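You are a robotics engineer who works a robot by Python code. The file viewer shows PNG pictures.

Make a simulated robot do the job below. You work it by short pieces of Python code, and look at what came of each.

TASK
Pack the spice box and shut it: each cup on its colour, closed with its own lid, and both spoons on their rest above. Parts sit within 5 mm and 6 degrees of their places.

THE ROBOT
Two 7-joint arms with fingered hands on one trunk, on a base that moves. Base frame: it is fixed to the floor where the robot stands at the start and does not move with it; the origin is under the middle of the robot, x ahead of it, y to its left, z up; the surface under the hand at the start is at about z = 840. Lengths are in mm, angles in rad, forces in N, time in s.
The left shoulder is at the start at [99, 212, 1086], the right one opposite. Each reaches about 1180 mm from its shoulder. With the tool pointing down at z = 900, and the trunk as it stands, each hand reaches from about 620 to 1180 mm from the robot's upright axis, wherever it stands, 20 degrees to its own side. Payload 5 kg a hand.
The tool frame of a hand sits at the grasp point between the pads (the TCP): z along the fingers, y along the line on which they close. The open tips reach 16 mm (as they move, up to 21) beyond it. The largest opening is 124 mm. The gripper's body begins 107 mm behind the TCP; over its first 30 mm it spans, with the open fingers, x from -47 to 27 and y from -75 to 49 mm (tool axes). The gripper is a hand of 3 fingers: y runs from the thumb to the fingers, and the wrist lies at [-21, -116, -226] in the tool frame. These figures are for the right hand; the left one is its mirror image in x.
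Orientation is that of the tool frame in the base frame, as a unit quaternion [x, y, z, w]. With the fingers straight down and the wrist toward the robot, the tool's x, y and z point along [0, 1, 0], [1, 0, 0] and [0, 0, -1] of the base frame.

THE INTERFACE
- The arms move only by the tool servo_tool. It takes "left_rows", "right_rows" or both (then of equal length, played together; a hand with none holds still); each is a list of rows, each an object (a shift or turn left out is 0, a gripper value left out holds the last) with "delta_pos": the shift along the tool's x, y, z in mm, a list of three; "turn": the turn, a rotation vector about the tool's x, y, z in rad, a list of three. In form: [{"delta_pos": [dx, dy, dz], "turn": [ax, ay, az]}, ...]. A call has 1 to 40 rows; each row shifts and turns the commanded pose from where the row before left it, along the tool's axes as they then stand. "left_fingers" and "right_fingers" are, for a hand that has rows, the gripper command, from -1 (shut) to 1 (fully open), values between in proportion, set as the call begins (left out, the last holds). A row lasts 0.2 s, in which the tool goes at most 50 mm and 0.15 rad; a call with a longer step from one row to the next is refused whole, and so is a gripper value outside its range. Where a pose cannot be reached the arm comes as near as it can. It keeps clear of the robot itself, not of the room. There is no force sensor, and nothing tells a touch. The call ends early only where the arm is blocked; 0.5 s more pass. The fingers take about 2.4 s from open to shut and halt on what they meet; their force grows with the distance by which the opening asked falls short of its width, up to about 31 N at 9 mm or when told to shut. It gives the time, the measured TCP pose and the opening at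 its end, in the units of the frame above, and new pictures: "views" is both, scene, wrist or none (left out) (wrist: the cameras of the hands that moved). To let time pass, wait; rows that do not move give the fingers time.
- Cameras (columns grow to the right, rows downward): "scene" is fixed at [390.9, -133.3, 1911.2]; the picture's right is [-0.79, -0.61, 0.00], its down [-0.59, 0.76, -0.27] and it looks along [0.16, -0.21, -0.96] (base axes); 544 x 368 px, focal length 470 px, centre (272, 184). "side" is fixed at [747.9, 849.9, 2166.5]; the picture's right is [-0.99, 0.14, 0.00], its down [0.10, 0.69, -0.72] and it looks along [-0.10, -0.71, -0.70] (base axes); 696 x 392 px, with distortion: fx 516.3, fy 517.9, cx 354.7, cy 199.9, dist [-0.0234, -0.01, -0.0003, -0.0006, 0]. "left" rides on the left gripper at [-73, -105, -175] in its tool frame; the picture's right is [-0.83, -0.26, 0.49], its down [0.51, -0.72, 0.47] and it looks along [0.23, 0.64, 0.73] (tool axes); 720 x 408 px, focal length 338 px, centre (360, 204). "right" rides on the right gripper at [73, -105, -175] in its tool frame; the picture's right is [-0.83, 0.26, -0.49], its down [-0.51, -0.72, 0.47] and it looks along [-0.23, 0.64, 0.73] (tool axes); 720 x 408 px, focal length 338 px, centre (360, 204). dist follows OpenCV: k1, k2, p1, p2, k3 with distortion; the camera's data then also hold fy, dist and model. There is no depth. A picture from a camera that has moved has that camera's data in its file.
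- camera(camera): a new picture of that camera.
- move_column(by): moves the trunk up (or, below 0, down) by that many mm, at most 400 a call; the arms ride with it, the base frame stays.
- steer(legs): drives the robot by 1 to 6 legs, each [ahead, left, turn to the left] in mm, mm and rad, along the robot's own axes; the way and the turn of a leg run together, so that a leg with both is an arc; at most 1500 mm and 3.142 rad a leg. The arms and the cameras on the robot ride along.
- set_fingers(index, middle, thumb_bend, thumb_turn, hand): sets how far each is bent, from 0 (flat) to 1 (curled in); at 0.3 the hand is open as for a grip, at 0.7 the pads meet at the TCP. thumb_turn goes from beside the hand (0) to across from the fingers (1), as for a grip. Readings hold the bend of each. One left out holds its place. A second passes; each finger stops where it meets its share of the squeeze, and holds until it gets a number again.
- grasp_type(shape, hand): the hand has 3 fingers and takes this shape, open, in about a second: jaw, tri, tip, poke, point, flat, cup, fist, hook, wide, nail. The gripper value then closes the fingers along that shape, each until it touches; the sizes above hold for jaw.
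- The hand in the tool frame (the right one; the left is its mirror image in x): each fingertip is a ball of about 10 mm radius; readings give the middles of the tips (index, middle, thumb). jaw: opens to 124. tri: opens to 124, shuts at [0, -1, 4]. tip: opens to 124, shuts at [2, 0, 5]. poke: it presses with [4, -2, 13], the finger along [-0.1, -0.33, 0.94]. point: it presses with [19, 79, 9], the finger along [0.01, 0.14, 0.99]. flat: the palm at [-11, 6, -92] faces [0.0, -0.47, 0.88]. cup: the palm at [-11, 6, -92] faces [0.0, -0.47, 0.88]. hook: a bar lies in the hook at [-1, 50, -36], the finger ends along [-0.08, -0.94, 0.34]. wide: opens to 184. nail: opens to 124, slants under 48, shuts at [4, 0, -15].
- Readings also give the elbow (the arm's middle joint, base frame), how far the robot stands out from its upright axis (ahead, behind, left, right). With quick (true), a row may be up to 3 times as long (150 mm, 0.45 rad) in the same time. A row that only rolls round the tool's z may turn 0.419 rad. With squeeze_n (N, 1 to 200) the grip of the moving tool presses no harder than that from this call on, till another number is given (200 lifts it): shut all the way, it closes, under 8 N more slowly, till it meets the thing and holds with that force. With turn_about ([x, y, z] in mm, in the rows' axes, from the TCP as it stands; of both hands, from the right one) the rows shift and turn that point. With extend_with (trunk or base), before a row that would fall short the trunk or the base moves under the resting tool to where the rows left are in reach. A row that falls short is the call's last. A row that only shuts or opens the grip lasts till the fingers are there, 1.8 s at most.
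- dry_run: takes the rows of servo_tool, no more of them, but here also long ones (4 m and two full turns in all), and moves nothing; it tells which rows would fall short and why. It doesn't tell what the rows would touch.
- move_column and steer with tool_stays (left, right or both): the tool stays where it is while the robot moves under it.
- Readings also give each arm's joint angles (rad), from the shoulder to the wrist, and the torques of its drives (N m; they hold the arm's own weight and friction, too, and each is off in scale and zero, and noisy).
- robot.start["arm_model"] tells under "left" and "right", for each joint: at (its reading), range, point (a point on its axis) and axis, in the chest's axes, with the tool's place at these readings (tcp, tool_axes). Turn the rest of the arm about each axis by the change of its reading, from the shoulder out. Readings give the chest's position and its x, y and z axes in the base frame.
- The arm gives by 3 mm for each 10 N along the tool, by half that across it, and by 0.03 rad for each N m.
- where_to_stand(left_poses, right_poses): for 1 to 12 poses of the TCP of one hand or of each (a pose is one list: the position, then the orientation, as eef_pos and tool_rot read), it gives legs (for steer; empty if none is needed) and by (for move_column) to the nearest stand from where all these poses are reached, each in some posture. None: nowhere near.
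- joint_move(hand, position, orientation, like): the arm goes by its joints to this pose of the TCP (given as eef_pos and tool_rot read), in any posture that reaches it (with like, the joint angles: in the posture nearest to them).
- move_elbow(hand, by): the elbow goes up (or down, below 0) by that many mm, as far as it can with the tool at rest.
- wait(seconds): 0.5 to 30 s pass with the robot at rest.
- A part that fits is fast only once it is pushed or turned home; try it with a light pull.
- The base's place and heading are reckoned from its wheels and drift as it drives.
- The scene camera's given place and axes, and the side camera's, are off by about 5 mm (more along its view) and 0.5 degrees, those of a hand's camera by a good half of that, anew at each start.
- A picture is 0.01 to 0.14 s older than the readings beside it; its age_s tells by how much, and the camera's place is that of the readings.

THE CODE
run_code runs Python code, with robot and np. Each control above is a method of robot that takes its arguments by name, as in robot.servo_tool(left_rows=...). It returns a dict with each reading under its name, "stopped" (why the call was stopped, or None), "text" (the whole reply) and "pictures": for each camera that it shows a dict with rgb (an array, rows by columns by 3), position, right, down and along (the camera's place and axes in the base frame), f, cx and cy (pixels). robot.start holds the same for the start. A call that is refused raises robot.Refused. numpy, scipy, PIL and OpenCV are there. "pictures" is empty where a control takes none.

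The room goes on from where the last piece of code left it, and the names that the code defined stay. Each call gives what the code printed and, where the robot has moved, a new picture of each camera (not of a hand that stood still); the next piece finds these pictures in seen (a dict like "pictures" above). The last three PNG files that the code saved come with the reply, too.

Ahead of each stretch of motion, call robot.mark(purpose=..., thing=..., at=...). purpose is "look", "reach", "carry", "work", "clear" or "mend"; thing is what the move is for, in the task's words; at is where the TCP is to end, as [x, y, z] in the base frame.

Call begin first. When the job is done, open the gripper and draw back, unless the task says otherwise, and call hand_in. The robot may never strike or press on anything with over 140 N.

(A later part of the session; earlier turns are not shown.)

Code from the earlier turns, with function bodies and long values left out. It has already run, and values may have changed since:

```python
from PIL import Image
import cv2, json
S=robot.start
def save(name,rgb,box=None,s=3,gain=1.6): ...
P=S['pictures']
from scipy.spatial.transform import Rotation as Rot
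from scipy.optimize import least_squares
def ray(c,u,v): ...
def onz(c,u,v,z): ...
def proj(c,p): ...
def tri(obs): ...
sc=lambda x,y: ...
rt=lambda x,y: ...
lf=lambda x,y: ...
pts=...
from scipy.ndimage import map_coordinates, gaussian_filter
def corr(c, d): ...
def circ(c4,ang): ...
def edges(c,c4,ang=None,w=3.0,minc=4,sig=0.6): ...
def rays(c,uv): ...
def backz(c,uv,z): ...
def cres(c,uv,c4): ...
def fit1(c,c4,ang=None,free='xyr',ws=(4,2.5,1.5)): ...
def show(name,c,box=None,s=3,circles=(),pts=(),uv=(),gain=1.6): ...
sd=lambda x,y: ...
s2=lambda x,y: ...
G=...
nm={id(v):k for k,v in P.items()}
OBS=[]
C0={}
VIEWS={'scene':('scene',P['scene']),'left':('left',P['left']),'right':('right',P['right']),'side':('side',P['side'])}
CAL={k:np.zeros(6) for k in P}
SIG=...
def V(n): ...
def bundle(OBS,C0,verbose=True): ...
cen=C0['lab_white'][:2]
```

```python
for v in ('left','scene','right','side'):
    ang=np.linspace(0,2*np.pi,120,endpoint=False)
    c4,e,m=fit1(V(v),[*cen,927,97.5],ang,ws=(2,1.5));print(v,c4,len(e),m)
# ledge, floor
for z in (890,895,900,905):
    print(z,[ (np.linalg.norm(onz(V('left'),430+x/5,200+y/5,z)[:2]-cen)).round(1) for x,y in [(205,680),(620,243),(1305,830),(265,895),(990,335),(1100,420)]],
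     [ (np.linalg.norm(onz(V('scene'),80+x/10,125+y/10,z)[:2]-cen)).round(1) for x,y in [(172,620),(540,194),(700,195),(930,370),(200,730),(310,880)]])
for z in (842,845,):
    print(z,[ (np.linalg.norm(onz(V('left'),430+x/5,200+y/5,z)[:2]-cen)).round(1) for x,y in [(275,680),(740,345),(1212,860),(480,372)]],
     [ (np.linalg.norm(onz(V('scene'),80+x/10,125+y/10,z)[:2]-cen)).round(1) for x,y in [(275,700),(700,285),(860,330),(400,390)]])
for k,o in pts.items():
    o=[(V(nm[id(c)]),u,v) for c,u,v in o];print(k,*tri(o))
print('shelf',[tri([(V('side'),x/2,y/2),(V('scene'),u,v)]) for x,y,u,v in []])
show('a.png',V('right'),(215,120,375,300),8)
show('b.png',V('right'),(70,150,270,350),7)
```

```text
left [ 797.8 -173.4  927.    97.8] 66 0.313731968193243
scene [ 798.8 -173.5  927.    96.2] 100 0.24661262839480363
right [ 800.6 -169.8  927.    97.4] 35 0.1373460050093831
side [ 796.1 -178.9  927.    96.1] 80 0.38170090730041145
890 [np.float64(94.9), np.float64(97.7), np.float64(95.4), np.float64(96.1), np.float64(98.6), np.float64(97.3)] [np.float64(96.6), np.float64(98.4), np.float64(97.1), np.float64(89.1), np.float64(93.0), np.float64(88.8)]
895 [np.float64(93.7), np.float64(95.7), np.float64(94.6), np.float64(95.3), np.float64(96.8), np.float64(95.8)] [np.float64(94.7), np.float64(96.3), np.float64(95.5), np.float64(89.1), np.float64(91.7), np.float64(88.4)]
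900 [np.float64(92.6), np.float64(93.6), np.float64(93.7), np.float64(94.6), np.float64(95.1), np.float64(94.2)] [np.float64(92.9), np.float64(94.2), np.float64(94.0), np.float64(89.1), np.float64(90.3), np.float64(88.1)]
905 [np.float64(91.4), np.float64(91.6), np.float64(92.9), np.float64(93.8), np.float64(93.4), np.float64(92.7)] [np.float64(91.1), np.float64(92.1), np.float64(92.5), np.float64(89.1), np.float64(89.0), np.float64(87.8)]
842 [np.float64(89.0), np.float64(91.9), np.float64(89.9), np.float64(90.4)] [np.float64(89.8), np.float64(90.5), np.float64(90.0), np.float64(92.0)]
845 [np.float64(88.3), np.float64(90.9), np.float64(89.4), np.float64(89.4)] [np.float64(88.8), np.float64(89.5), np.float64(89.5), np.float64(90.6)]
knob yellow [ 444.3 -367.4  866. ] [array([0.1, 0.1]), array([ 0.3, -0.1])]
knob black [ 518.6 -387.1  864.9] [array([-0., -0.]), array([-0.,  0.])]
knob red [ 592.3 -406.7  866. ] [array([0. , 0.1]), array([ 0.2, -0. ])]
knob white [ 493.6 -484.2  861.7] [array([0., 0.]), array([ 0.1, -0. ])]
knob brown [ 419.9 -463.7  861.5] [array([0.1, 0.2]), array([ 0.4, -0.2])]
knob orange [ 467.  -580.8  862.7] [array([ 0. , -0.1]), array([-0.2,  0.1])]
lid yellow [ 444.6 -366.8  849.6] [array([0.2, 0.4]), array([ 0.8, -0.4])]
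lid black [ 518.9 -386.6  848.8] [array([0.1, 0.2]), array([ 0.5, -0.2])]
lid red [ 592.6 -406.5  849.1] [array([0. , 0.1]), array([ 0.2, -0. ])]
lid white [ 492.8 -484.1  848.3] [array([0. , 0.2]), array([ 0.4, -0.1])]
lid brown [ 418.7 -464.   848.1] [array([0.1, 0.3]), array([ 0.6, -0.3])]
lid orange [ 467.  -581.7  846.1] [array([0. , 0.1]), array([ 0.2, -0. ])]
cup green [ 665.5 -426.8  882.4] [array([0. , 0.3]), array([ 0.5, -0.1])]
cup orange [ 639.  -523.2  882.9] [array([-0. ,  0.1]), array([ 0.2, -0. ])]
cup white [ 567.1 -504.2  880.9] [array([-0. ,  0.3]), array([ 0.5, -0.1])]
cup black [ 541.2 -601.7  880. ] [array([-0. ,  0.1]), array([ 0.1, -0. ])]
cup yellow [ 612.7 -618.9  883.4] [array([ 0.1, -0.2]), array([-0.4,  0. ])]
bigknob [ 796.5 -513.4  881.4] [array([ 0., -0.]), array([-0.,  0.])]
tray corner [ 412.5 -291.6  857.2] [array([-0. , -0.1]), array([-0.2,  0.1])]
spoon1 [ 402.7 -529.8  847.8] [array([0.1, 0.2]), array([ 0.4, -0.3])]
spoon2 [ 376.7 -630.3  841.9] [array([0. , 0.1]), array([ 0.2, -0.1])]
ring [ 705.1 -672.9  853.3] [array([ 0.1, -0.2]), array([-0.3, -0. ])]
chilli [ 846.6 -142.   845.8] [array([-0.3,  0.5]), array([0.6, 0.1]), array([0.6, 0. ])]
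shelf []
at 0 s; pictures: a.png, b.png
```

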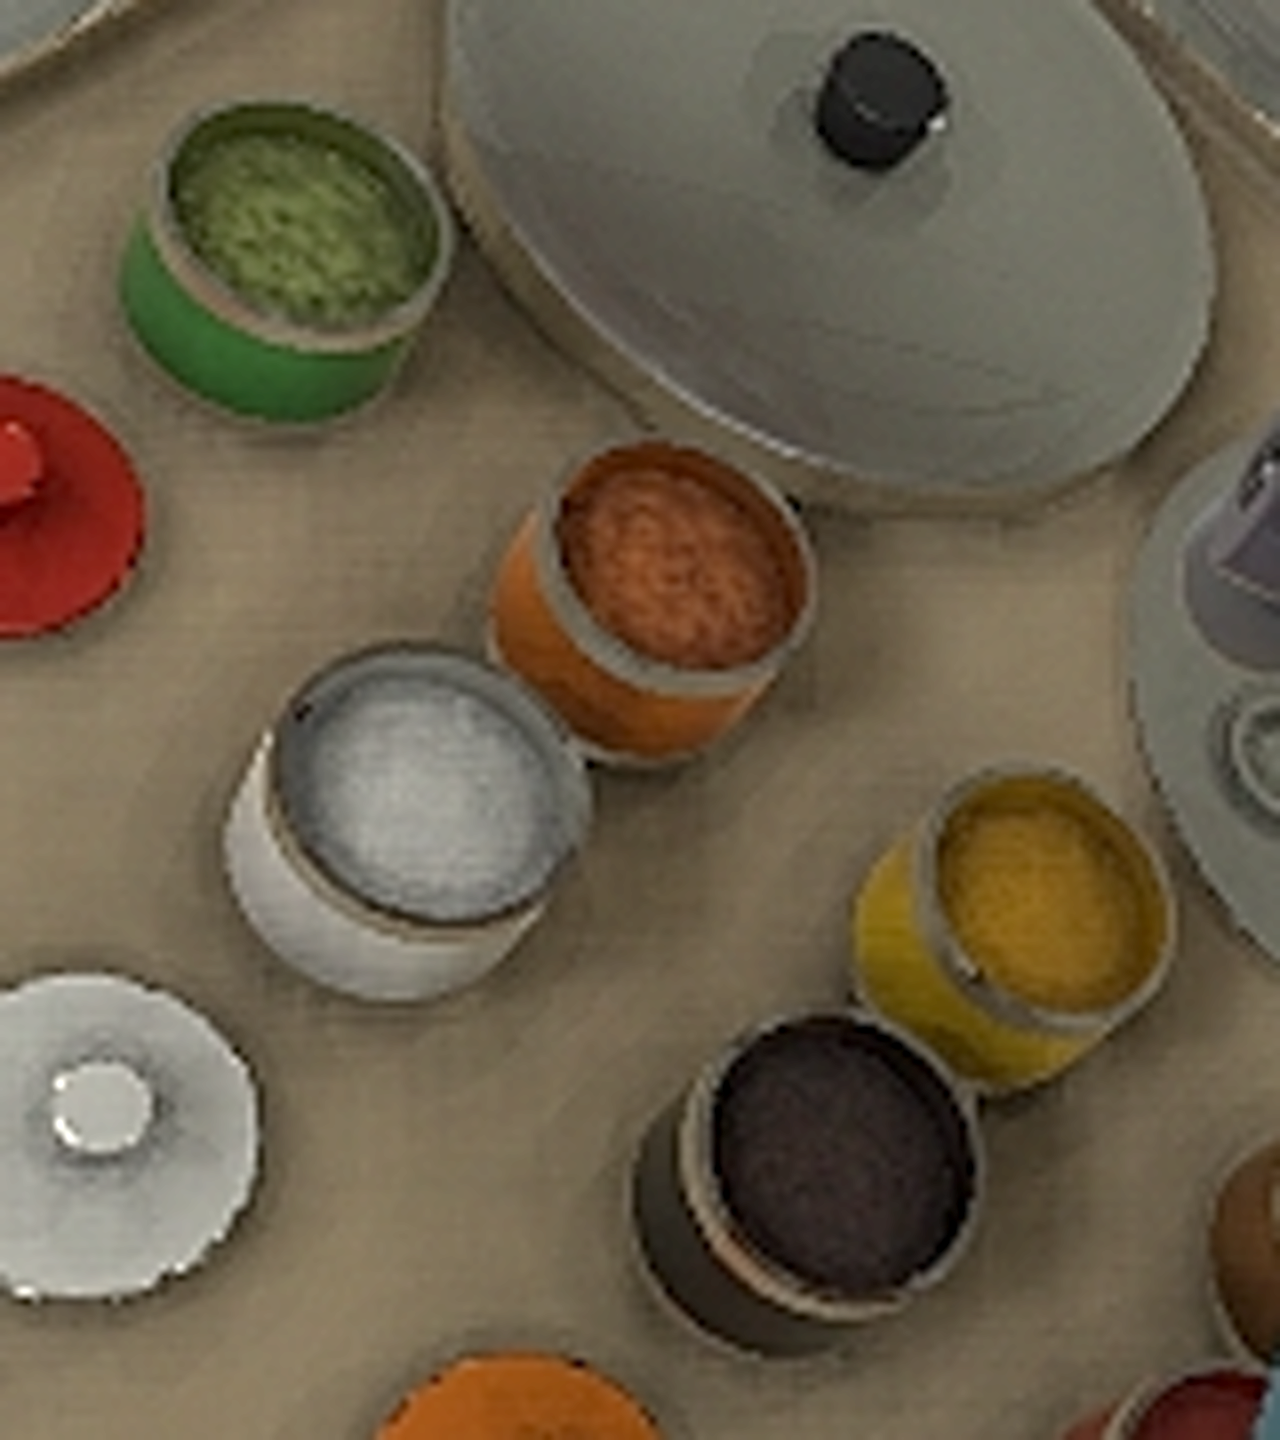

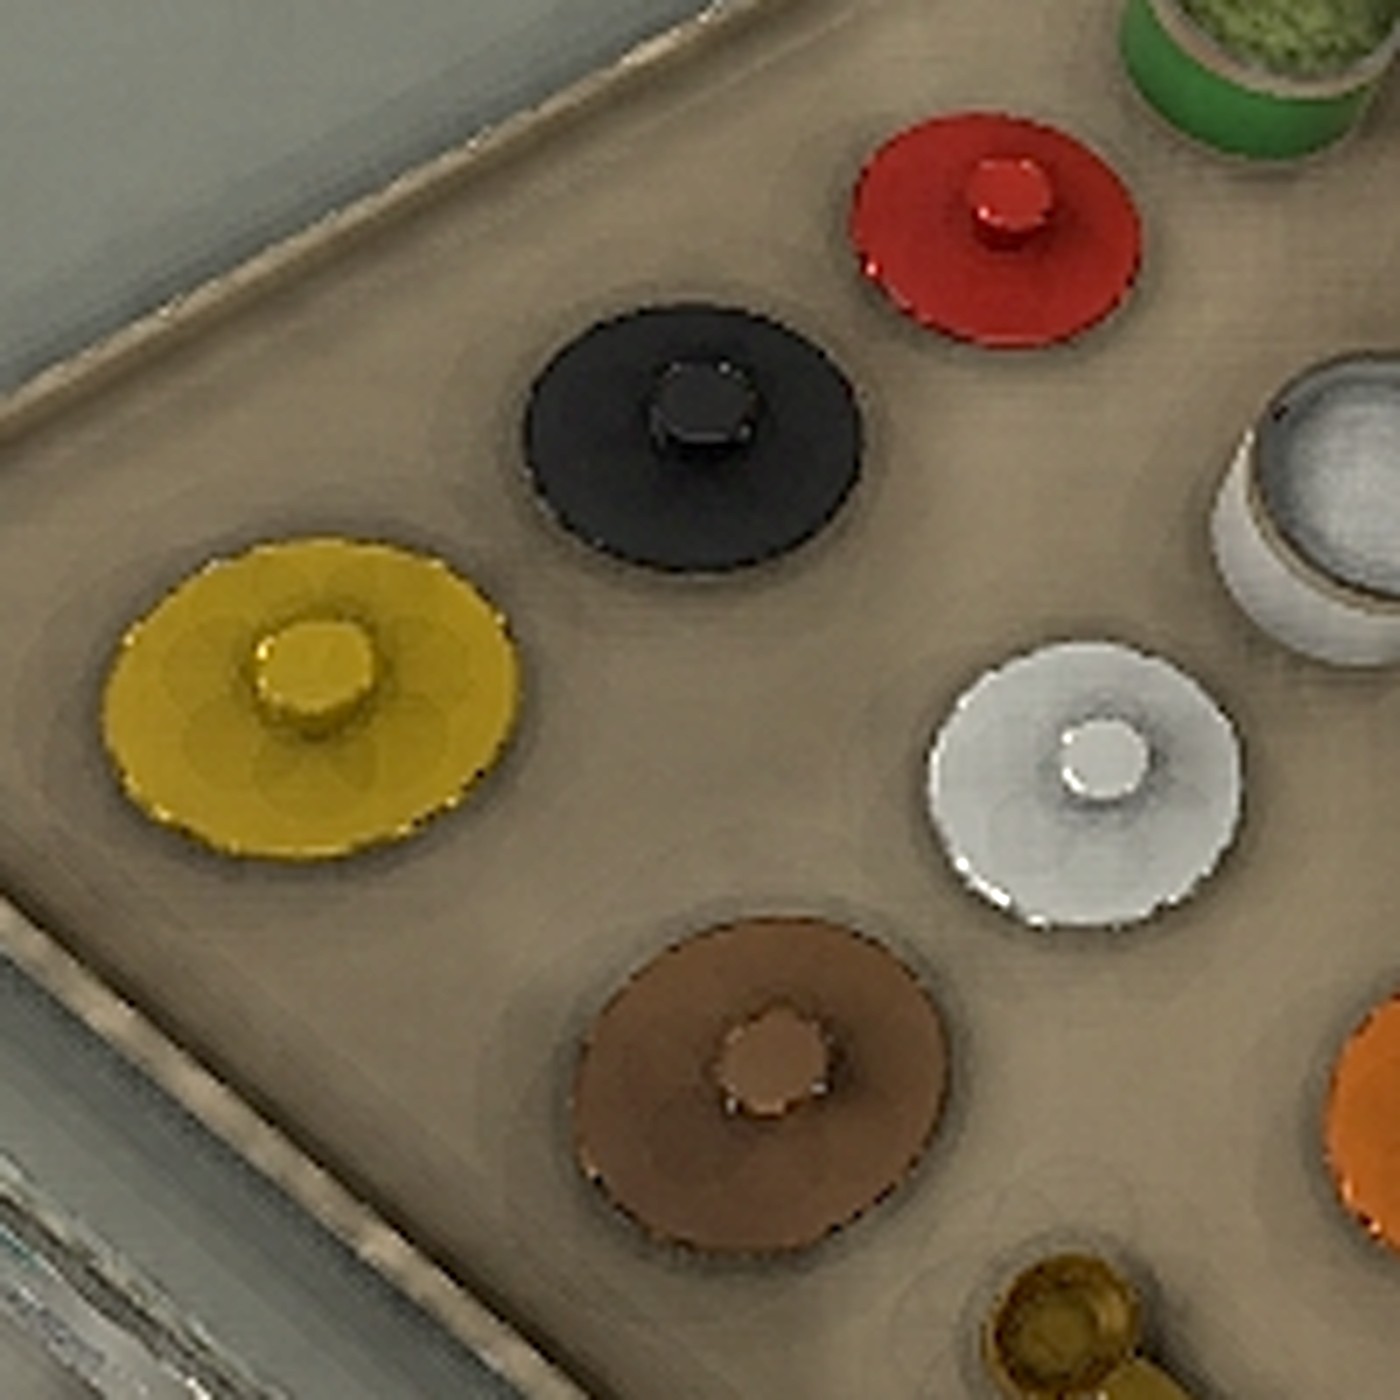

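```python
AM=S['arm_model']
CH=(np.array(S['chest position']),np.array(S['chest axes']).T)
def fk(h,q,CH=CH,allp=False):
    m=AM[h];R=np.eye(3);t=np.zeros(3);ps=[]
    for i in range(7):
        p=np.array(m['point'][i]);ps.append(CH[0]+CH[1]@(R@p+t))
        a=np.array(m['axis'][i]);a/=np.linalg.norm(a)
        Ri=Rot.from_rotvec(a*(q[i]-m['at'][i])).as_matrix()
        t=t+R@(p-Ri@p);R=R@Ri
    p=CH[0]+CH[1]@(R@np.array(m['tcp'])+t);Rm=CH[1]@R@np.array(m['tool_axes']).T
    return (p,Rm,np.array(ps)) if allp else (p,Rm)
R0=np.array([[0,1,0],[1,0,0],[0,0,-1.]]).T
def Ry(deg): return Rot.from_euler('z',deg,degrees=True).as_matrix()@R0   # yaw = heading of tool y
def ik(h,p,R,q0,CH=CH,mar=0.03):
    lo,hi=np.array(AM[h]['range']).T;lo=lo+mar;hi=hi-mar
    q0=np.clip(q0,lo+1e-3,hi-1e-3)
    def f(q):
        a,b=fk(h,q,CH);return np.r_[a-p,300*Rot.from_matrix(b@R.T).as_rotvec(),0.3*(q-q0)]
    r=least_squares(f,q0,bounds=(lo,hi),max_nfev=60)
    return r.x,np.linalg.norm(r.fun[:6])
print(fk('right',S['right_joint angles']))
for name,p in [('yellowlid',(445,-367,860)),('greenlid',(441,-677,860)),('browncup',(590,-716,895)),('box',(797,-173,895)),('spoon2',(365,-670,860)),('rest',(750,-700,870))]:
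    ok=[]
    for sgn in (1,-1):
        q=np.array(S['right_joint angles'])
        for yaw in range(0,181*sgn,15*sgn):
            q,e=ik('right',np.array(p,float),Ry(yaw),q)
            if e<2: ok.append(yaw)
            else: break
    print(name,min(ok) if ok else None,max(ok) if ok else None)
# shelf front edge
def plane(c,a,b):
    o,d1=ray(c,*a);_,d2=ray(c,*b);n=np.cross(d1,d2);return o,n/np.linalg.norm(n)
o,n=plane(V('scene'),(0,223),(325,1))
for u,v in [(313,229),(313,227),(340,110),(364,5)]:
    o2,d=ray(V('side'),u,v);print('shelf',o2+d*((o-o2)@n)/(d@n))
for u,v in [(323,235),(520,172),(719,108)]: print('wall',onz(V('left'),u,v,840))
for u,v in [(180,364),(300,268),(450,150)]: print('edge',onz(V('scene'),u,v,840))
```

```text
(array([ 406.8, -562.2, 1141. ]), array([[ 0.,  1.,  0.],
       [ 1., -0., -0.],
       [-0.,  0., -1.]]))
yellowlid None None
greenlid -105 120
browncup -180 150
box -60 135
spoon2 -105 135
rest -180 105
shelf [ 725.8  199.1 1444.1]
shelf [ 725.3  191.3 1441. ]
shelf [ 625.2 -191.6 1432.5]
shelf [ 466.3 -805.9 1415.6]
wall [1126.1   96.3  840. ]
wall [1031.1 -256.7  840. ]
wall [ 969.7 -486.8  840. ]
edge [484.9  73.9 840. ]
edge [ 399.6 -245.2  840. ]
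edge [ 276.9 -690.   840. ]
at 0 s; pictures: none, as the robot has not moved
```

```python
CUP={'green':(665.5,-426.8),'orange':(639,-523.2),'white':(567.1,-504.2),'black':(541.2,-601.7),'yellow':(612.7,-618.9),'red':(515.5,-697),'brown':(588,-716)}
COL=list(CUP)
qs=np.array(S['right_joint angles'])
def scan(p,yaws=range(-90,151,15)):
    out=''
    q,e=ik('right',np.array(p,float),Ry(45),qs);qm=q.copy();res={}
    for seq in ([y for y in yaws if y>=45],[y for y in yaws if y<45][::-1]):
        q=qm.copy()
        for y in seq:
            q,e=ik('right',np.array(p,float),Ry(y),q);res[y]=(e,q)
    return ' '.join(f'{y}' if res[y][0]<2 else '.' for y in yaws),res
for k in COL:
    print(k,'lid',scan([*C0['lid_'+k][:2],862])[0],'| cup',scan([*CUP[k],915])[0],'| box',scan([*C0['lab_'+k][:2],900])[0],'| above',scan([*C0['lab_'+k][:2],1000])[0])
np.set_printoptions(precision=2)
for p,y in [((445,-367,862),75),((797,-173,900),0),((797,-173,900),60),((797,-173,900),120),((797,-173,900),-45),((441,-677,862),60)]:
    e,q=scan(p)[1][y];print(p,y,round(e,1),q,fk('right',q,allp=True)[2][3])
np.set_printoptions(precision=1)
for u,v in [(412,124),(345,118),(412,128)]: print('counter end',onz(V('side'),u,v,840))
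```

```text
green lid -90 -75 -60 -45 -30 -15 0 15 30 45 60 75 90 105 120 . . | cup -90 -75 -60 -45 -30 -15 0 15 30 45 60 75 90 105 120 135 150 | box . . -60 -45 -30 -15 0 15 30 45 60 75 90 105 . . . | above . . -60 -45 -30 -15 0 15 30 45 60 75 90 105 . . .
orange lid -90 -75 -60 -45 -30 -15 0 15 30 45 60 75 90 105 120 135 150 | cup -90 -75 -60 -45 -30 -15 0 15 30 45 60 75 90 105 120 135 150 | box . . -60 -45 -30 -15 0 15 30 45 60 75 90 105 120 135 150 | above . . -60 -45 -30 -15 0 15 30 45 60 75 90 105 120 135 .
white lid -90 -75 -60 . -30 -15 0 15 30 45 60 75 90 105 120 135 150 | cup -90 -75 -60 -45 -30 -15 0 15 30 45 60 75 90 105 120 135 150 | box . . -60 -45 -30 -15 0 15 30 45 60 75 90 105 120 135 . | above . . -60 -45 -30 -15 0 15 30 45 60 75 90 105 120 . .
black lid -90 -75 . . . . . 15 30 45 60 75 90 105 120 135 150 | cup -90 -75 -60 -45 -30 -15 0 15 30 45 60 75 90 105 120 135 150 | box -90 -75 -60 -45 -30 -15 0 15 30 45 60 75 90 105 120 135 150 | above . -75 -60 -45 -30 -15 0 15 30 45 60 75 90 105 120 135 150
yellow lid . . . . . . . . . 45 60 75 90 105 120 135 150 | cup -90 -75 -60 -45 -30 -15 0 15 30 45 60 75 90 105 120 135 150 | box . . . . -30 -15 0 15 30 45 60 75 90 105 120 . . | above . . . . -30 -15 0 15 30 45 60 75 90 105 . . .
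red lid -90 -75 -60 -45 -30 -15 0 15 30 45 60 75 90 105 120 135 150 | cup -90 -75 -60 -45 -30 -15 0 15 30 45 60 75 90 105 120 135 150 | box . . . . -30 -15 0 15 30 45 60 75 90 105 . . . | above . . . . -30 -15 0 15 30 45 60 75 90 . . . .
brown lid . . . . . . . 15 30 45 60 75 90 105 120 135 150 | cup -90 -75 -60 -45 -30 -15 0 15 30 45 60 75 90 105 120 135 150 | box -90 -75 -60 -45 -30 -15 0 15 30 45 60 75 90 105 120 135 150 | above . -75 -60 -45 -30 -15 0 15 30 45 60 75 90 105 120 135 .
(445, -367, 862) 75 0.0 [ 0.11  1.24  0.71  2.32  1.9  -1.4  -0.74] [  55.82 -672.04  958.13]
(797, -173, 900) 0 0.0 [-0.49  2.32  1.08  1.93  1.18 -1.04  1.25] [ 421.32 -539.32 1224.26]
(797, -173, 900) 60 0.0 [-0.65  2.25  1.25  1.69  1.97 -0.84 -0.38] [ 415.81 -562.39 1169.14]
(797, -173, 900) 120 0.0 [-0.83  2.46  1.47  1.3   2.31 -1.51 -1.51] [ 490.7  -485.69 1126.44]
(797, -173, 900) -45 0.0 [-0.49  2.52  1.07  1.85  1.26 -1.5   1.99] [ 472.43 -466.23 1247.57]
(441, -677, 862) 60 0.0 [ 0.18  1.07  0.96  1.73  1.8  -1.82 -1.09] [  28.73 -646.    895.01]
counter end [ 235.1 -892.5  840. ]
counter end [ 513.8 -976.4  840. ]
counter end [ 241.5 -864.7  840. ]
at 0 s; pictures: none, as the robot has not moved
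```

```python
def Rq(q): return Rot.from_quat(q).as_matrix()
CMD={h:(np.array(S[h+'_eef_pos'],float),R0.copy()) for h in('left','right')}
LAST=S;LOG=[]
def path(p0,Ra,wps,blend=30,v=42,w=0.125,acc=14,vend=None,n=None):
    # wps: list of (pos,R); rounded corners, eased speed
    Ps=[np.array(p0,float)]+[np.array(p,float) for p,_ in wps];Rs=[Ra]+[R for _,R in wps]
    X=[Ps[0]];U=[0.]
    def line(a,b,ua,ub):
        for t in np.linspace(0,1,60)[1:]: X.append(a+(b-a)*t);U.append(ua+(ub-ua)*t)
    cur,uc=Ps[0],0.
    for i in range(1,len(Ps)-1):
        l1=np.linalg.norm(Ps[i]-Ps[i-1])+1e-9;l2=np.linalg.norm(Ps[i+1]-Ps[i])+1e-9
        bl=blend[i-1] if np.ndim(blend) else blend
        b1=min(bl,l1*.5)/l1;b2=min(bl,l2*.5)/l2
        a=Ps[i]+(Ps[i-1]-Ps[i])*b1;b=Ps[i]+(Ps[i+1]-Ps[i])*b2
        line(cur,a,uc,i-b1)
        for t in np.linspace(0,1,30)[1:]:
            X.append((1-t)**2*a+2*t*(1-t)*Ps[i]+t*t*b);U.append((1-t)**2*(i-b1)+2*t*(1-t)*i+t*t*(i+b2))
        cur,uc=b,i+b2
    line(cur,Ps[-1],uc,len(Ps)-1)
    X=np.array(X);U=np.array(U)
    def Rat(u):
        i=min(int(u),len(Rs)-2);return Rs[i]@Rot.from_rotvec(Rot.from_matrix(Rs[i].T@Rs[i+1]).as_rotvec()*(u-i)).as_matrix()
    angs=[Rot.from_matrix(Rs[i].T@Rs[i+1]).magnitude() for i in range(len(Rs)-1)]
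    A=np.interp(U,np.arange(len(Rs)),np.r_[0,np.cumsum(angs)])
    ds=np.maximum(np.linalg.norm(np.diff(X,axis=0),axis=1),np.diff(A)*v/w)+1e-9
    s=np.r_[0,np.cumsum(ds)];sm=(s[1:]+s[:-1])/2
    a2=acc if vend is None else vend
    vel=np.minimum(v,np.minimum(np.sqrt(2*acc*sm+4),np.sqrt(2*a2*(s[-1]-sm)+4)))
    T=np.r_[0,np.cumsum(ds/vel)];N=n or max(1,int(np.ceil(T[-1])))
    ts=np.linspace(0,T[-1],N+1)[1:]
    return [(np.array([np.interp(t,T,X[:,k]) for k in range(3)]),Rat(np.interp(t,T,U))) for t in ts]
def torows(p,R,poses):
    rows=[]
    for q,Q in poses:
        rows.append({'delta_pos':[float(x) for x in R.T@(q-p)],'turn':[float(x) for x in Rot.from_matrix(R.T@Q).as_rotvec()]});p,R=q,Q
    return rows
def yawof(R): return np.degrees(np.arctan2(R[1,1],R[0,1]))
def rep(r,h='right'):
    p=np.array(r[h+'_eef_pos']);R=Rq(r[h+'_tool_rot'])
    print(f"{h} t={r['time']} stop={r['stopped']} pos={p} err={p-CMD[h][0]} rot err={np.degrees(Rot.from_matrix(R@CMD[h][1].T).as_rotvec())} yaw={yawof(R):.1f} w={r[h+'_width']} tips={r[h+'_fingertips']} elbow={r[h+'_elbow']} q={r[h+'_joint angles']}")
def play(right=None,left=None,rf=None,lf=None,views='none',quiet=False,**kw):
    global LAST
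    a={}
    if right is not None:
        a['right_rows']=torows(*CMD['right'],right)
        if rf is not None:a['right_fingers']=float(rf)
    if left is not None:
        a['left_rows']=torows(*CMD['left'],left)
        if lf is not None:a['left_fingers']=float(lf)
    if views!='none': a['views']=views
    r=robot.servo_tool(**a,**kw);LAST=r;LOG.append(r)
    for h,ps in(('right',right),('left',left)):
        if ps is not None:
            CMD[h]=(ps[-1][0].copy(),ps[-1][1].copy())
            if not quiet or r['stopped']: rep(r,h)
    if r['stopped']: print(r['text'][:900]);raise RuntimeError('stopped')
    return r
def go(wps,rf=None,views='none',h='right',quiet=False,sq=None,**kw):
    ps=path(*CMD[h],wps,**kw);ex={} if sq is None else {'squeeze_n':sq}
    return play(**{h:ps,('rf' if h=='right' else 'lf'):rf},views=views,quiet=quiet,**ex)
def dry(wps,h='right'):
    r=robot.dry_run(**{h+'_rows':torows(*CMD[h],[(np.array(p,float),R) for p,R in wps])});print(r['text'][:700])
gv=lambda w:-1+2*w/124
def pose7(p,R): return [float(x) for x in p]+[float(x) for x in Rot.from_matrix(R).as_quat()]
dry([((467,-581,950),Ry(62)),((467,-581,858),Ry(62)),((467,-581,920),Ry(62)),((639,-523,920),Ry(62)),((639,-523,1000),Ry(62)),((744,-145,1000),Ry(62)),((744,-145,893),Ry(62))])
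dry([((467,-581,950),Ry(62)),((639,-523,1000),Ry(62)),((848,-141,1000),Ry(122)),((848,-141,893),Ry(122))])
dry([((467,-581,950),Ry(62)),((639,-523,1000),Ry(30)),((848,-141,1000),Ry(-58)),((848,-141,893),Ry(-58))])
dry([((740,110,1100),Ry(-50))],'left')
print(robot.where_to_stand(right_poses=[pose7((848,-141,893),Ry(122)),pose7((848,-141,1000),Ry(122)),pose7((445,-367,858),Ry(70)),pose7((441,-677,858),Ry(70)),pose7((795,-113,893),Ry(2))])['text'])
```

```text
every row is in reach
right fingertips at the last pose, as now bent (base frame): [[770.0, -78.0, 889.0], [792.0, -88.0, 888.0], [710.0, -208.0, 891.0]]
right hand would fall short: row 3, 4 (row 3: joint 2 at its end (1 is at the shoulder); short by 28.0 mm and 0.07 rad; another posture of the arm reaches the last pose; with extend_with the robot looks for a place from which the rows are in reach)
right fingertips at the last pose, as now bent (base frame): [[803.0, -85.0, 889.0], [824.0, -71.0, 888.0], [886.0, -202.0, 891.0]]
right hand would fall short: row 3, 4 (row 3: the arm would meet the other arm; short by 50.0 mm and 0.175 rad; the last pose is in reach with the trunk moved by 50.0 mm; with extend_with the robot looks for a place from which the rows are in reach)
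right fingertips at the last pose, as now bent (base frame): [[894.0, -196.0, 889.0], [873.0, -210.0, 888.0], [810.0, -79.0, 891.0]]
every row is in reach
left fingertips at the last pose, as now bent (base frame): [[779.0, 50.0, 1095.0], [799.0, 66.0, 1094.0], [694.0, 166.0, 1097.0]]
legs: [[150.0, 75.0, 0.0]]
by: 0.0
at 0 s; pictures: scene, side
```

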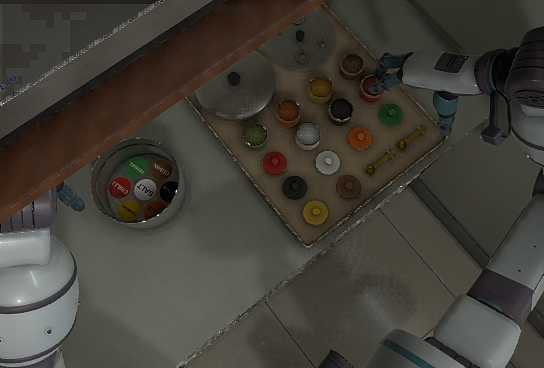

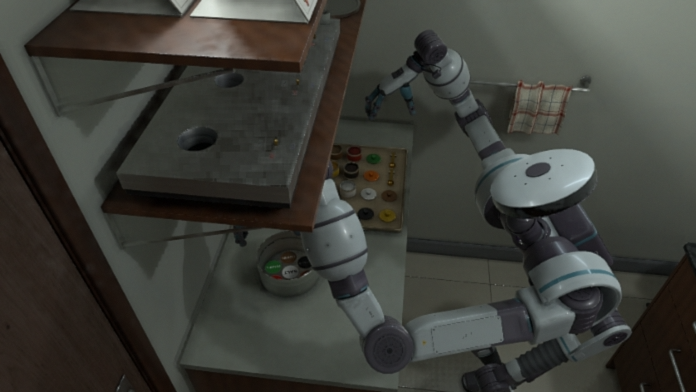

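```python
def handcam(h,p,R):
    c=P[h];p0=np.array(S[h+'_eef_pos']);Q=R@Rq(S[h+'_tool_rot']).T
    o=dict(c);o['position']=np.array(p)+Q@(c['position']-p0)
    for k in('right','down','along'):o[k]=Q@c[k]
    return corr(o,CAL[h])
for p,y in [((740,110,1100),-50),((800,70,1100),-50),((820,70,1100),-40),((850,60,1100),-50),((860,70,1100),-60)]:
    c=handcam('left',p,Ry(y));q=proj(c,circ([*cen,927,97],np.linspace(0,6.28,30)))
    qq,e=ik('left',np.array(p,float),Ry(y),np.array(S['left_joint angles']))
    print(p,y,c['position'],proj(c,[*cen,885]),q.min(0),q.max(0),e,fk('left',qq,allp=True)[2][[3,5,6]].tolist())
```

```text
(740, 110, 1100) -50 [ 617.1  142.1 1273.5] [462.8 133. ] [391.3  61.5] [532.8 172.8] 0.00037381094923641313 [[522.7312419111499, 392.11471400483697, 953.1791156490074], [681.9587419285384, 212.39881681251418, 1325.5033603104894], [703.1627965331567, 187.04998426728304, 1281.5650821843776]]
(800, 70, 1100) -50 [ 677.1  102.1 1273.5] [500.2 154.9] [419.9  75.9] [588.2 203.8] 0.0006365923189317052 [[542.9514236826351, 353.02981976439685, 973.2978850864843], [741.9592144455099, 172.4037649146438, 1325.5005895858692], [763.1627742894365, 147.0502985535198, 1281.564746332088]]
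(820, 70, 1100) -40 [ 693.4   80.3 1273.5] [552.4 159.6] [462.5  73.1] [664.4 214.9] 0.0003147179369382681 [[543.206328594385, 361.70051082616556, 986.1598579907926], [745.0590645722123, 160.76044931960436, 1325.5052276075664], [770.3427392231536, 139.4827654423854, 1281.56501256416]]
(850, 60, 1100) -50 [ 727.1   92.1 1273.5] [541.1 161.2] [453.   75.9] [648.2 216.1] 0.0009990762847455431 [[550.7713369349932, 349.89493252768796, 1004.6343009090741], [791.9592779082751, 162.40792864275159, 1325.4981583337305], [813.1627202208366, 137.05057311756468, 1281.5645028416018]]
(860, 70, 1100) -60 [ 744.6  123.  1273.5] [514.8 150.3] [432.8  69.7] [608.1 199.4] 0.0015672325413353591 [[553.2273741654642, 346.8784793394684, 1013.6562002212299], [820.6246355161464, 180.9428691308241, 1325.4904085322303], [837.1019517146639, 152.2770556914545, 1281.5641332821006]]
at 0 s; pictures: none, as the robot has not moved
```

```python
robot.mark(purpose='reach',thing='orange lid',at=[467,-581,930])
pr=path(*CMD['right'],[((467,-581,930),Ry(62))])
pl=path(*CMD['left'],[((805,105,1100),Ry(-45))],n=len(pr))
print(len(pr))
r=play(right=pr,left=pl,rf=gv(42))
```

```text
12
right t=3.0 stop=None pos=[ 466.8 -581.2  929. ] err=[-0.2 -0.2 -1. ] rot err=[-0.1  0.1  0.3] yaw=62.3 w=41.9 tips=[[8.0, 29.5, 5.0], [-14.9, 29.9, 4.3], [-0.6, -31.7, 2.8]] elbow=[41.7, -668.6, 946.3] q=[0.103, 1.194, 0.988, 1.913, 1.936, -1.698, -0.883]
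left t=3.0 stop=None pos=[ 806.8  106.1 1098.9] err=[ 1.8  1.1 -1.1] rot err=[ 0.4 -0.1  0.2] yaw=-44.8 w=123.8 tips=[[-8.5, 70.9, 3.8], [15.3, 71.4, 5.5], [0.2, -72.5, 2.4]] elbow=[514.8, 449.4, 1035.7] q=[2.014, 0.571, -0.745, 1.634, 1.321, -1.658, 0.113]
at 3 s; pictures: scene, right, left, side
```

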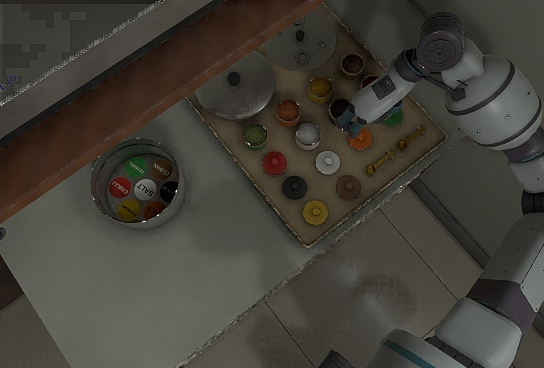

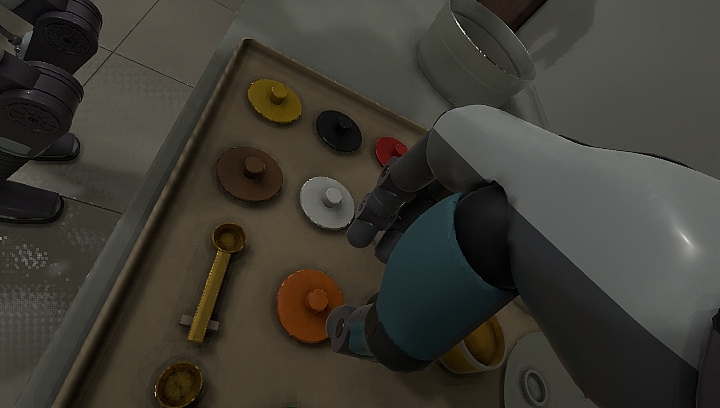

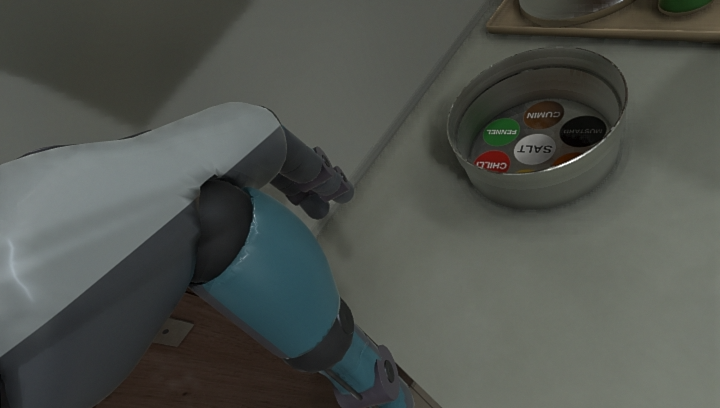

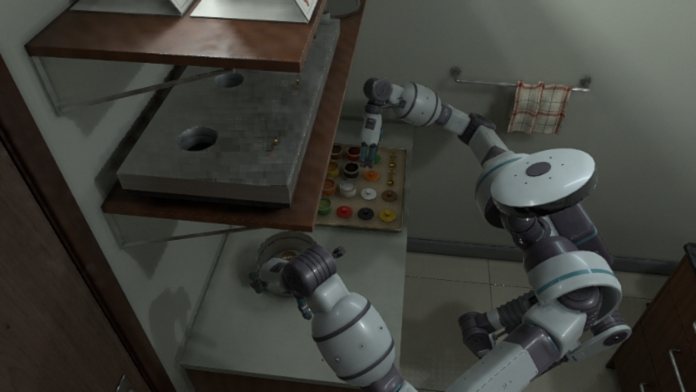

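```python
VIEWS['r1']=('right',seen['right']);VIEWS['l1']=('left',seen['left'])
print({k:v for k,v in seen['right'].items() if k!='rgb'}, LAST['chest position'],LAST['robot x, y, heading'])
A=lambda a,b,n=40:np.radians(np.linspace(a,b,n))
for k in ['yellow','black','brown','white','orange']:
    c4,e,m=fit1(V('r1'),C0['lid_'+k],ws=(5,3,1.5));print(k,c4,c4-C0['lid_'+k],len(e),m)
    OBS.append(('r1','lid_'+k,e))
for k in ['green','brown','white','black']:
    c4,e,m=fit1(V('l1'),C0['lab_'+k],ws=(2.5,2,1.5));print(k,c4,c4-C0['lab_'+k],len(e),m)
    OBS.append(('l1','lab_'+k,e))
bundle(OBS,C0)
def tips(r,h='right'):
    return np.array(r[h+'_eef_pos'])+np.array(r[h+'_fingertips'])@Rq(r[h+'_tool_rot']).T
show('a.png',V('r1'),(200,130,440,370),6,[C0['lid_'+k] for k in COL]+[[*C0['lid_'+k][:2],864,8.3] for k in COL],pts=tips(LAST))
show('b.png',V('r1'),(140,200,280,408),6)
show('c.png',V('l1'),(430,0,720,220),5)
```

```text
{'position': array([ 353.2, -639.1, 1106. ]), 'right': array([ 0.9, -0.2,  0.5]), 'down': array([ 0.1, -0.9, -0.5]), 'along': array([ 0.5,  0.5, -0.7]), 'f': 337.5, 'cx': 360.0, 'cy': 204.0, 'age_s': 0.017} [81.9, -0.1, 1101.2] [2.7, -2.4, 0.0]
yellow [ 444.8 -360.3  849.2   29.4] [-0.4  6.7  0.   0.4] 46 0.19183631467470036
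black [ 519.9 -381.2  849.2   29.8] [0.9 5.8 0.  0.8] 41 0.20128436066161315
brown [ 417.9 -459.3  849.2   29.2] [-1.6  4.4  0.   0.2] 39 0.31259539861792285
white [ 493.  -479.8  849.2   29.5] [0.2 4.3 0.  0.5] 43 0.195787597871892
orange [ 466.4 -578.4  849.2   29.4] [-0.1  2.6  0.   0.4] 36 0.16333982405638242
green [ 850.9 -203.6  844.6   26.2] [ 0.1 -2.1  0.   0.4] 40 0.1659035199813879
brown [ 799.1 -235.1  844.6   25.7] [-0.1 -2.   0.  -0.2] 44 0.07598186879526976
white [ 797.3 -174.6  844.6   26.2] [-0.  -1.5  0.   0.3] 48 0.053232535263246214
black [ 746.2 -206.8  844.6   25.9] [-0.1 -1.7  0.   0.1] 42 0.04723195560181787
scene [7.1 3.3 1.6] [-0.31, -0.29, 0.5]
right [ 1.5 -1.5  0.9] [-0.35, -0.38, 0.19]
left [ 1.5 -0.4  0. ] [0.12, 0.14, -0.21]
side [0.6 1.7 0.2] [-0.36, 0.34, -0.15]
lab_black [ 743.5 -206.3  844.    25.9] [('scene', 0.32), ('left', 0.25), ('l1', 0.08)]
lab_brown [ 796.6 -234.5  844.    25.9] [('scene', 0.33), ('left', 0.15), ('side', 0.21), ('l1', 0.2)]
lab_green [ 848.2 -202.8  844.    25.9] [('scene', 0.27), ('left', 0.36), ('side', 0.42), ('l1', 0.32)]
lab_orange [ 741.6 -146.1  844.    25.9] [('scene', 0.41), ('left', 0.18)]
lab_red [ 845.7 -141.8  844.    25.9] [('scene', 0.23), ('left', 0.22), ('right', 0.16)]
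lab_white [ 794.8 -174.2  844.    25.9] [('scene', 0.1), ('left', 0.24), ('side', 0.36), ('l1', 0.24)]
lab_yellow [ 792.2 -113.8  844.    25.9] [('scene', 0.14), ('left', 0.25)]
lid_black [ 516.3 -386.9  851.8   28.7] [('scene', 0.27), ('right', 0.33), ('side', 0.55), ('r1', 0.34)]
lid_brown [ 417.2 -462.5  851.8   28.7] [('scene', 0.52), ('right', 0.52), ('side', 0.51), ('r1', 0.41)]
lid_green [ 438.9 -674.5  851.8   28.7] [('scene', 0.43), ('side', 0.45)]
lid_orange [ 464.  -579.2  851.8   28.7] [('scene', 0.31), ('right', 0.53), ('side', 0.42), ('r1', 0.38)]
lid_red [ 589.3 -406.8  851.8   28.7] [('scene', 0.38), ('right', 0.33)]
lid_white [ 490.1 -483.   851.8   28.7] [('scene', 0.18), ('right', 0.27), ('side', 0.33), ('r1', 0.24)]
lid_yellow [ 443.3 -366.6  851.8   28.7] [('scene', 0.32), ('right', 0.47), ('side', 0.36), ('r1', 0.38)]
at 3 s; pictures: a.png, b.png, c.png
```

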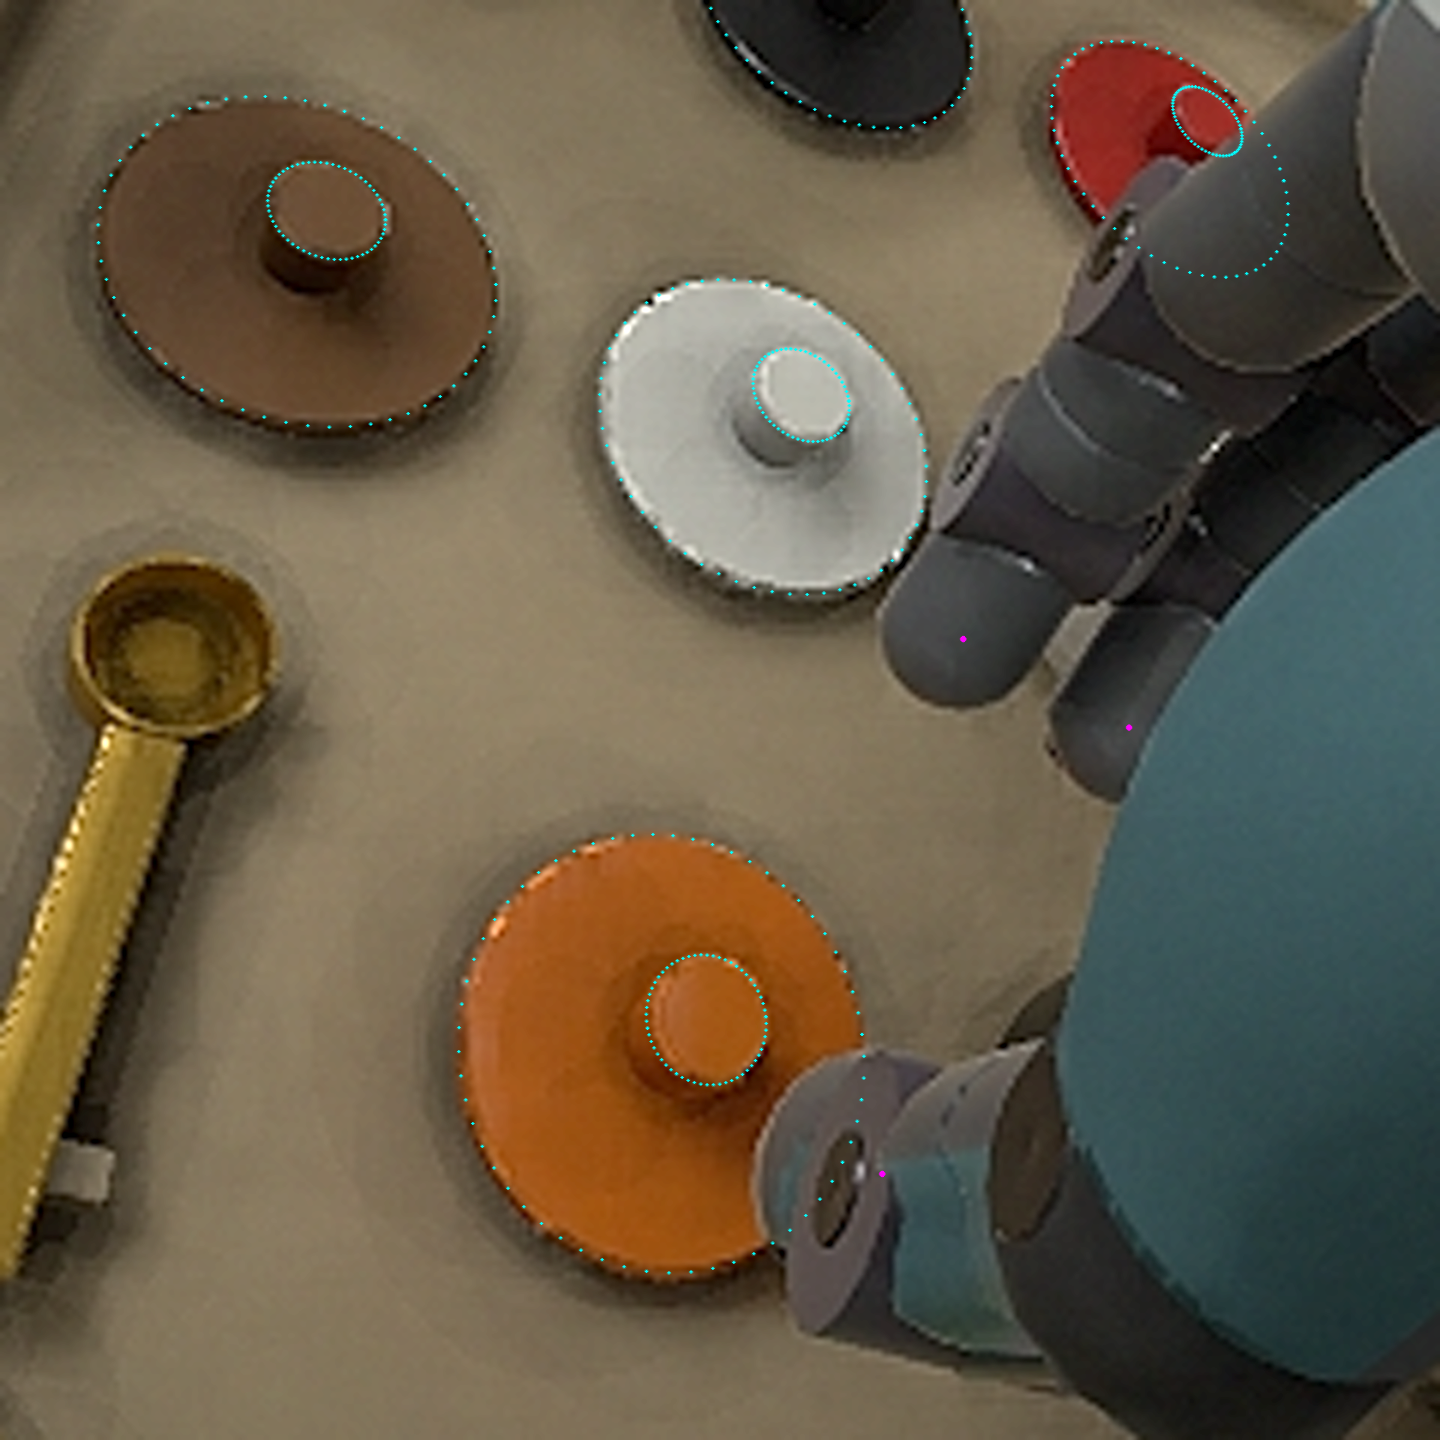

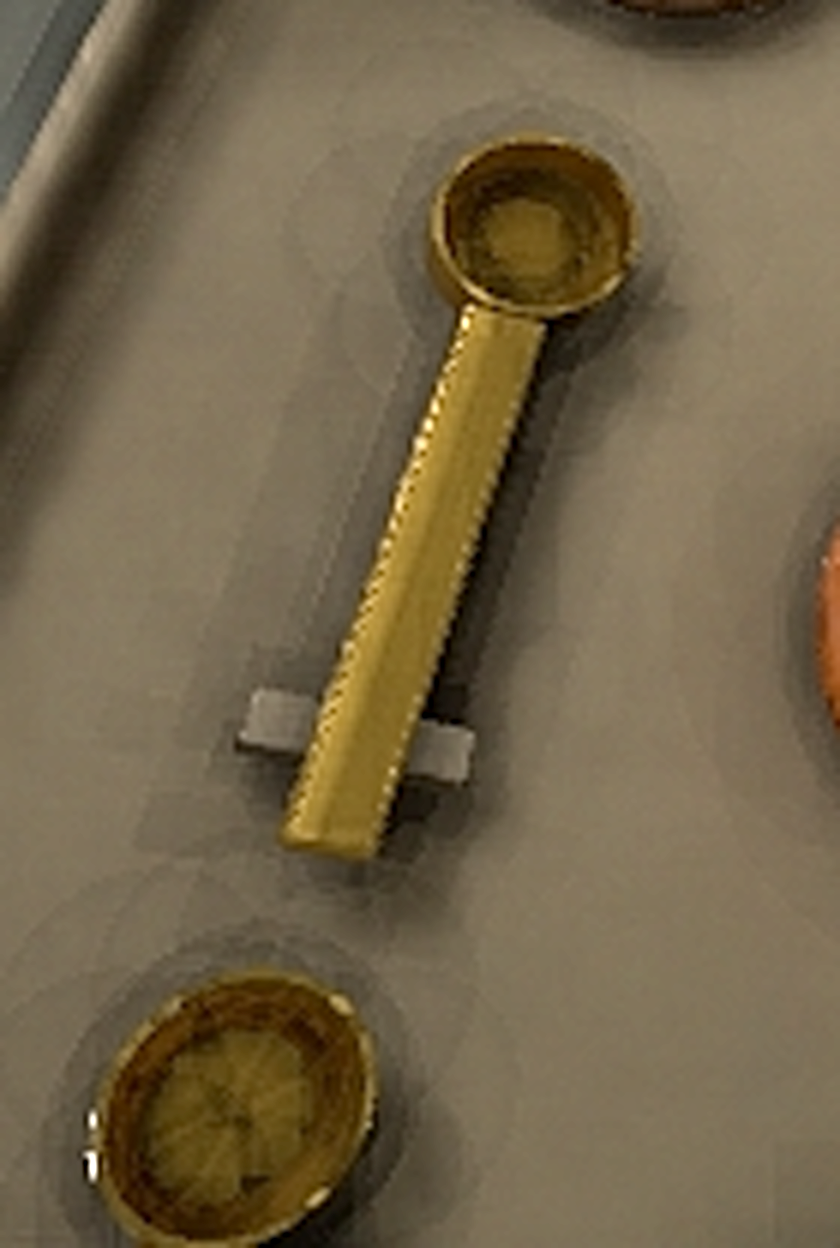

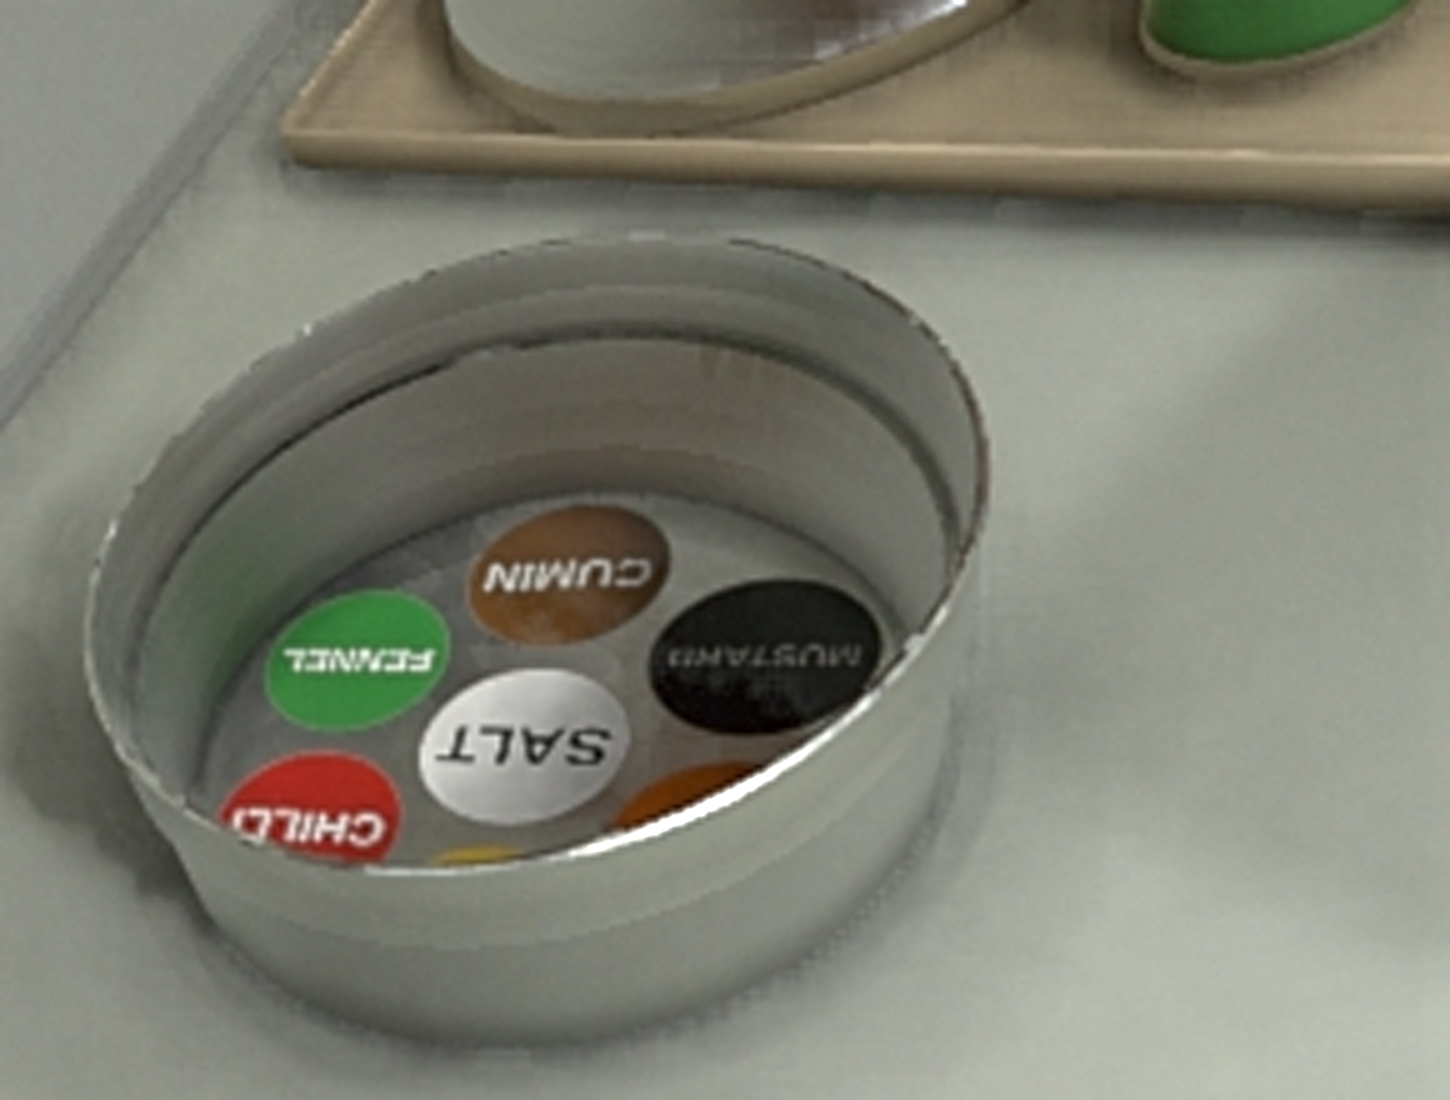

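```python
for i in range(2):
    r=robot.camera(camera='right');print([k for k in r if k!='text']);print(r['text'][:300]);print(r['pictures']['right']['position'])
for k in COL:
    C0['knob_'+k]=np.array([*C0['lid_'+k][:2],864,8.3])
for v,ks in [('r1',['orange','white','brown','yellow','black']),('right',['orange','white','brown','yellow','red'])]:
    for k in ks:
        c4,e,m=fit1(V(v),C0['knob_'+k],ws=(1.5,1.5));print(v,k,c4,c4[:2]-C0['lid_'+k][:2],len(e),round(m,2))
show('a.png',V('r1'),(225,60,400,200),8)
```

```text
['stopped', 'taken', 'pictures']
taken
[ 353.2 -639.1 1106. ]
['stopped', 'taken', 'pictures']
taken
[ 353.2 -639.1 1106. ]
r1 orange [ 464.5 -578.9  864.     8.1] [0.5 0.3] 46 0.2
r1 white [ 490.7 -482.4  864.     8. ] [0.6 0.6] 48 0.22
r1 brown [ 417.2 -462.1  864.     8. ] [-0.   0.4] 42 0.32
r1 yellow [ 443.5 -365.1  864.     8.2] [0.2 1.5] 38 0.32
r1 black [ 517.1 -385.3  864.     8.5] [0.8 1.6] 28 0.35
right orange [ 463.8 -579.2  864.     8.2] [-0.2  0. ] 48 0.19
right white [ 490.  -483.1  864.     7.9] [-0.  -0.1] 48 0.1
right brown [ 417.  -463.2  864.     8. ] [-0.3 -0.7] 45 0.32
right yellow [ 443.3 -366.7  864.     8. ] [ 0.1 -0.1] 48 0.16
right red [ 589.8 -406.4  864.     8.3] [0.5 0.4] 48 0.25
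at 3 s; pictures: a.png
```

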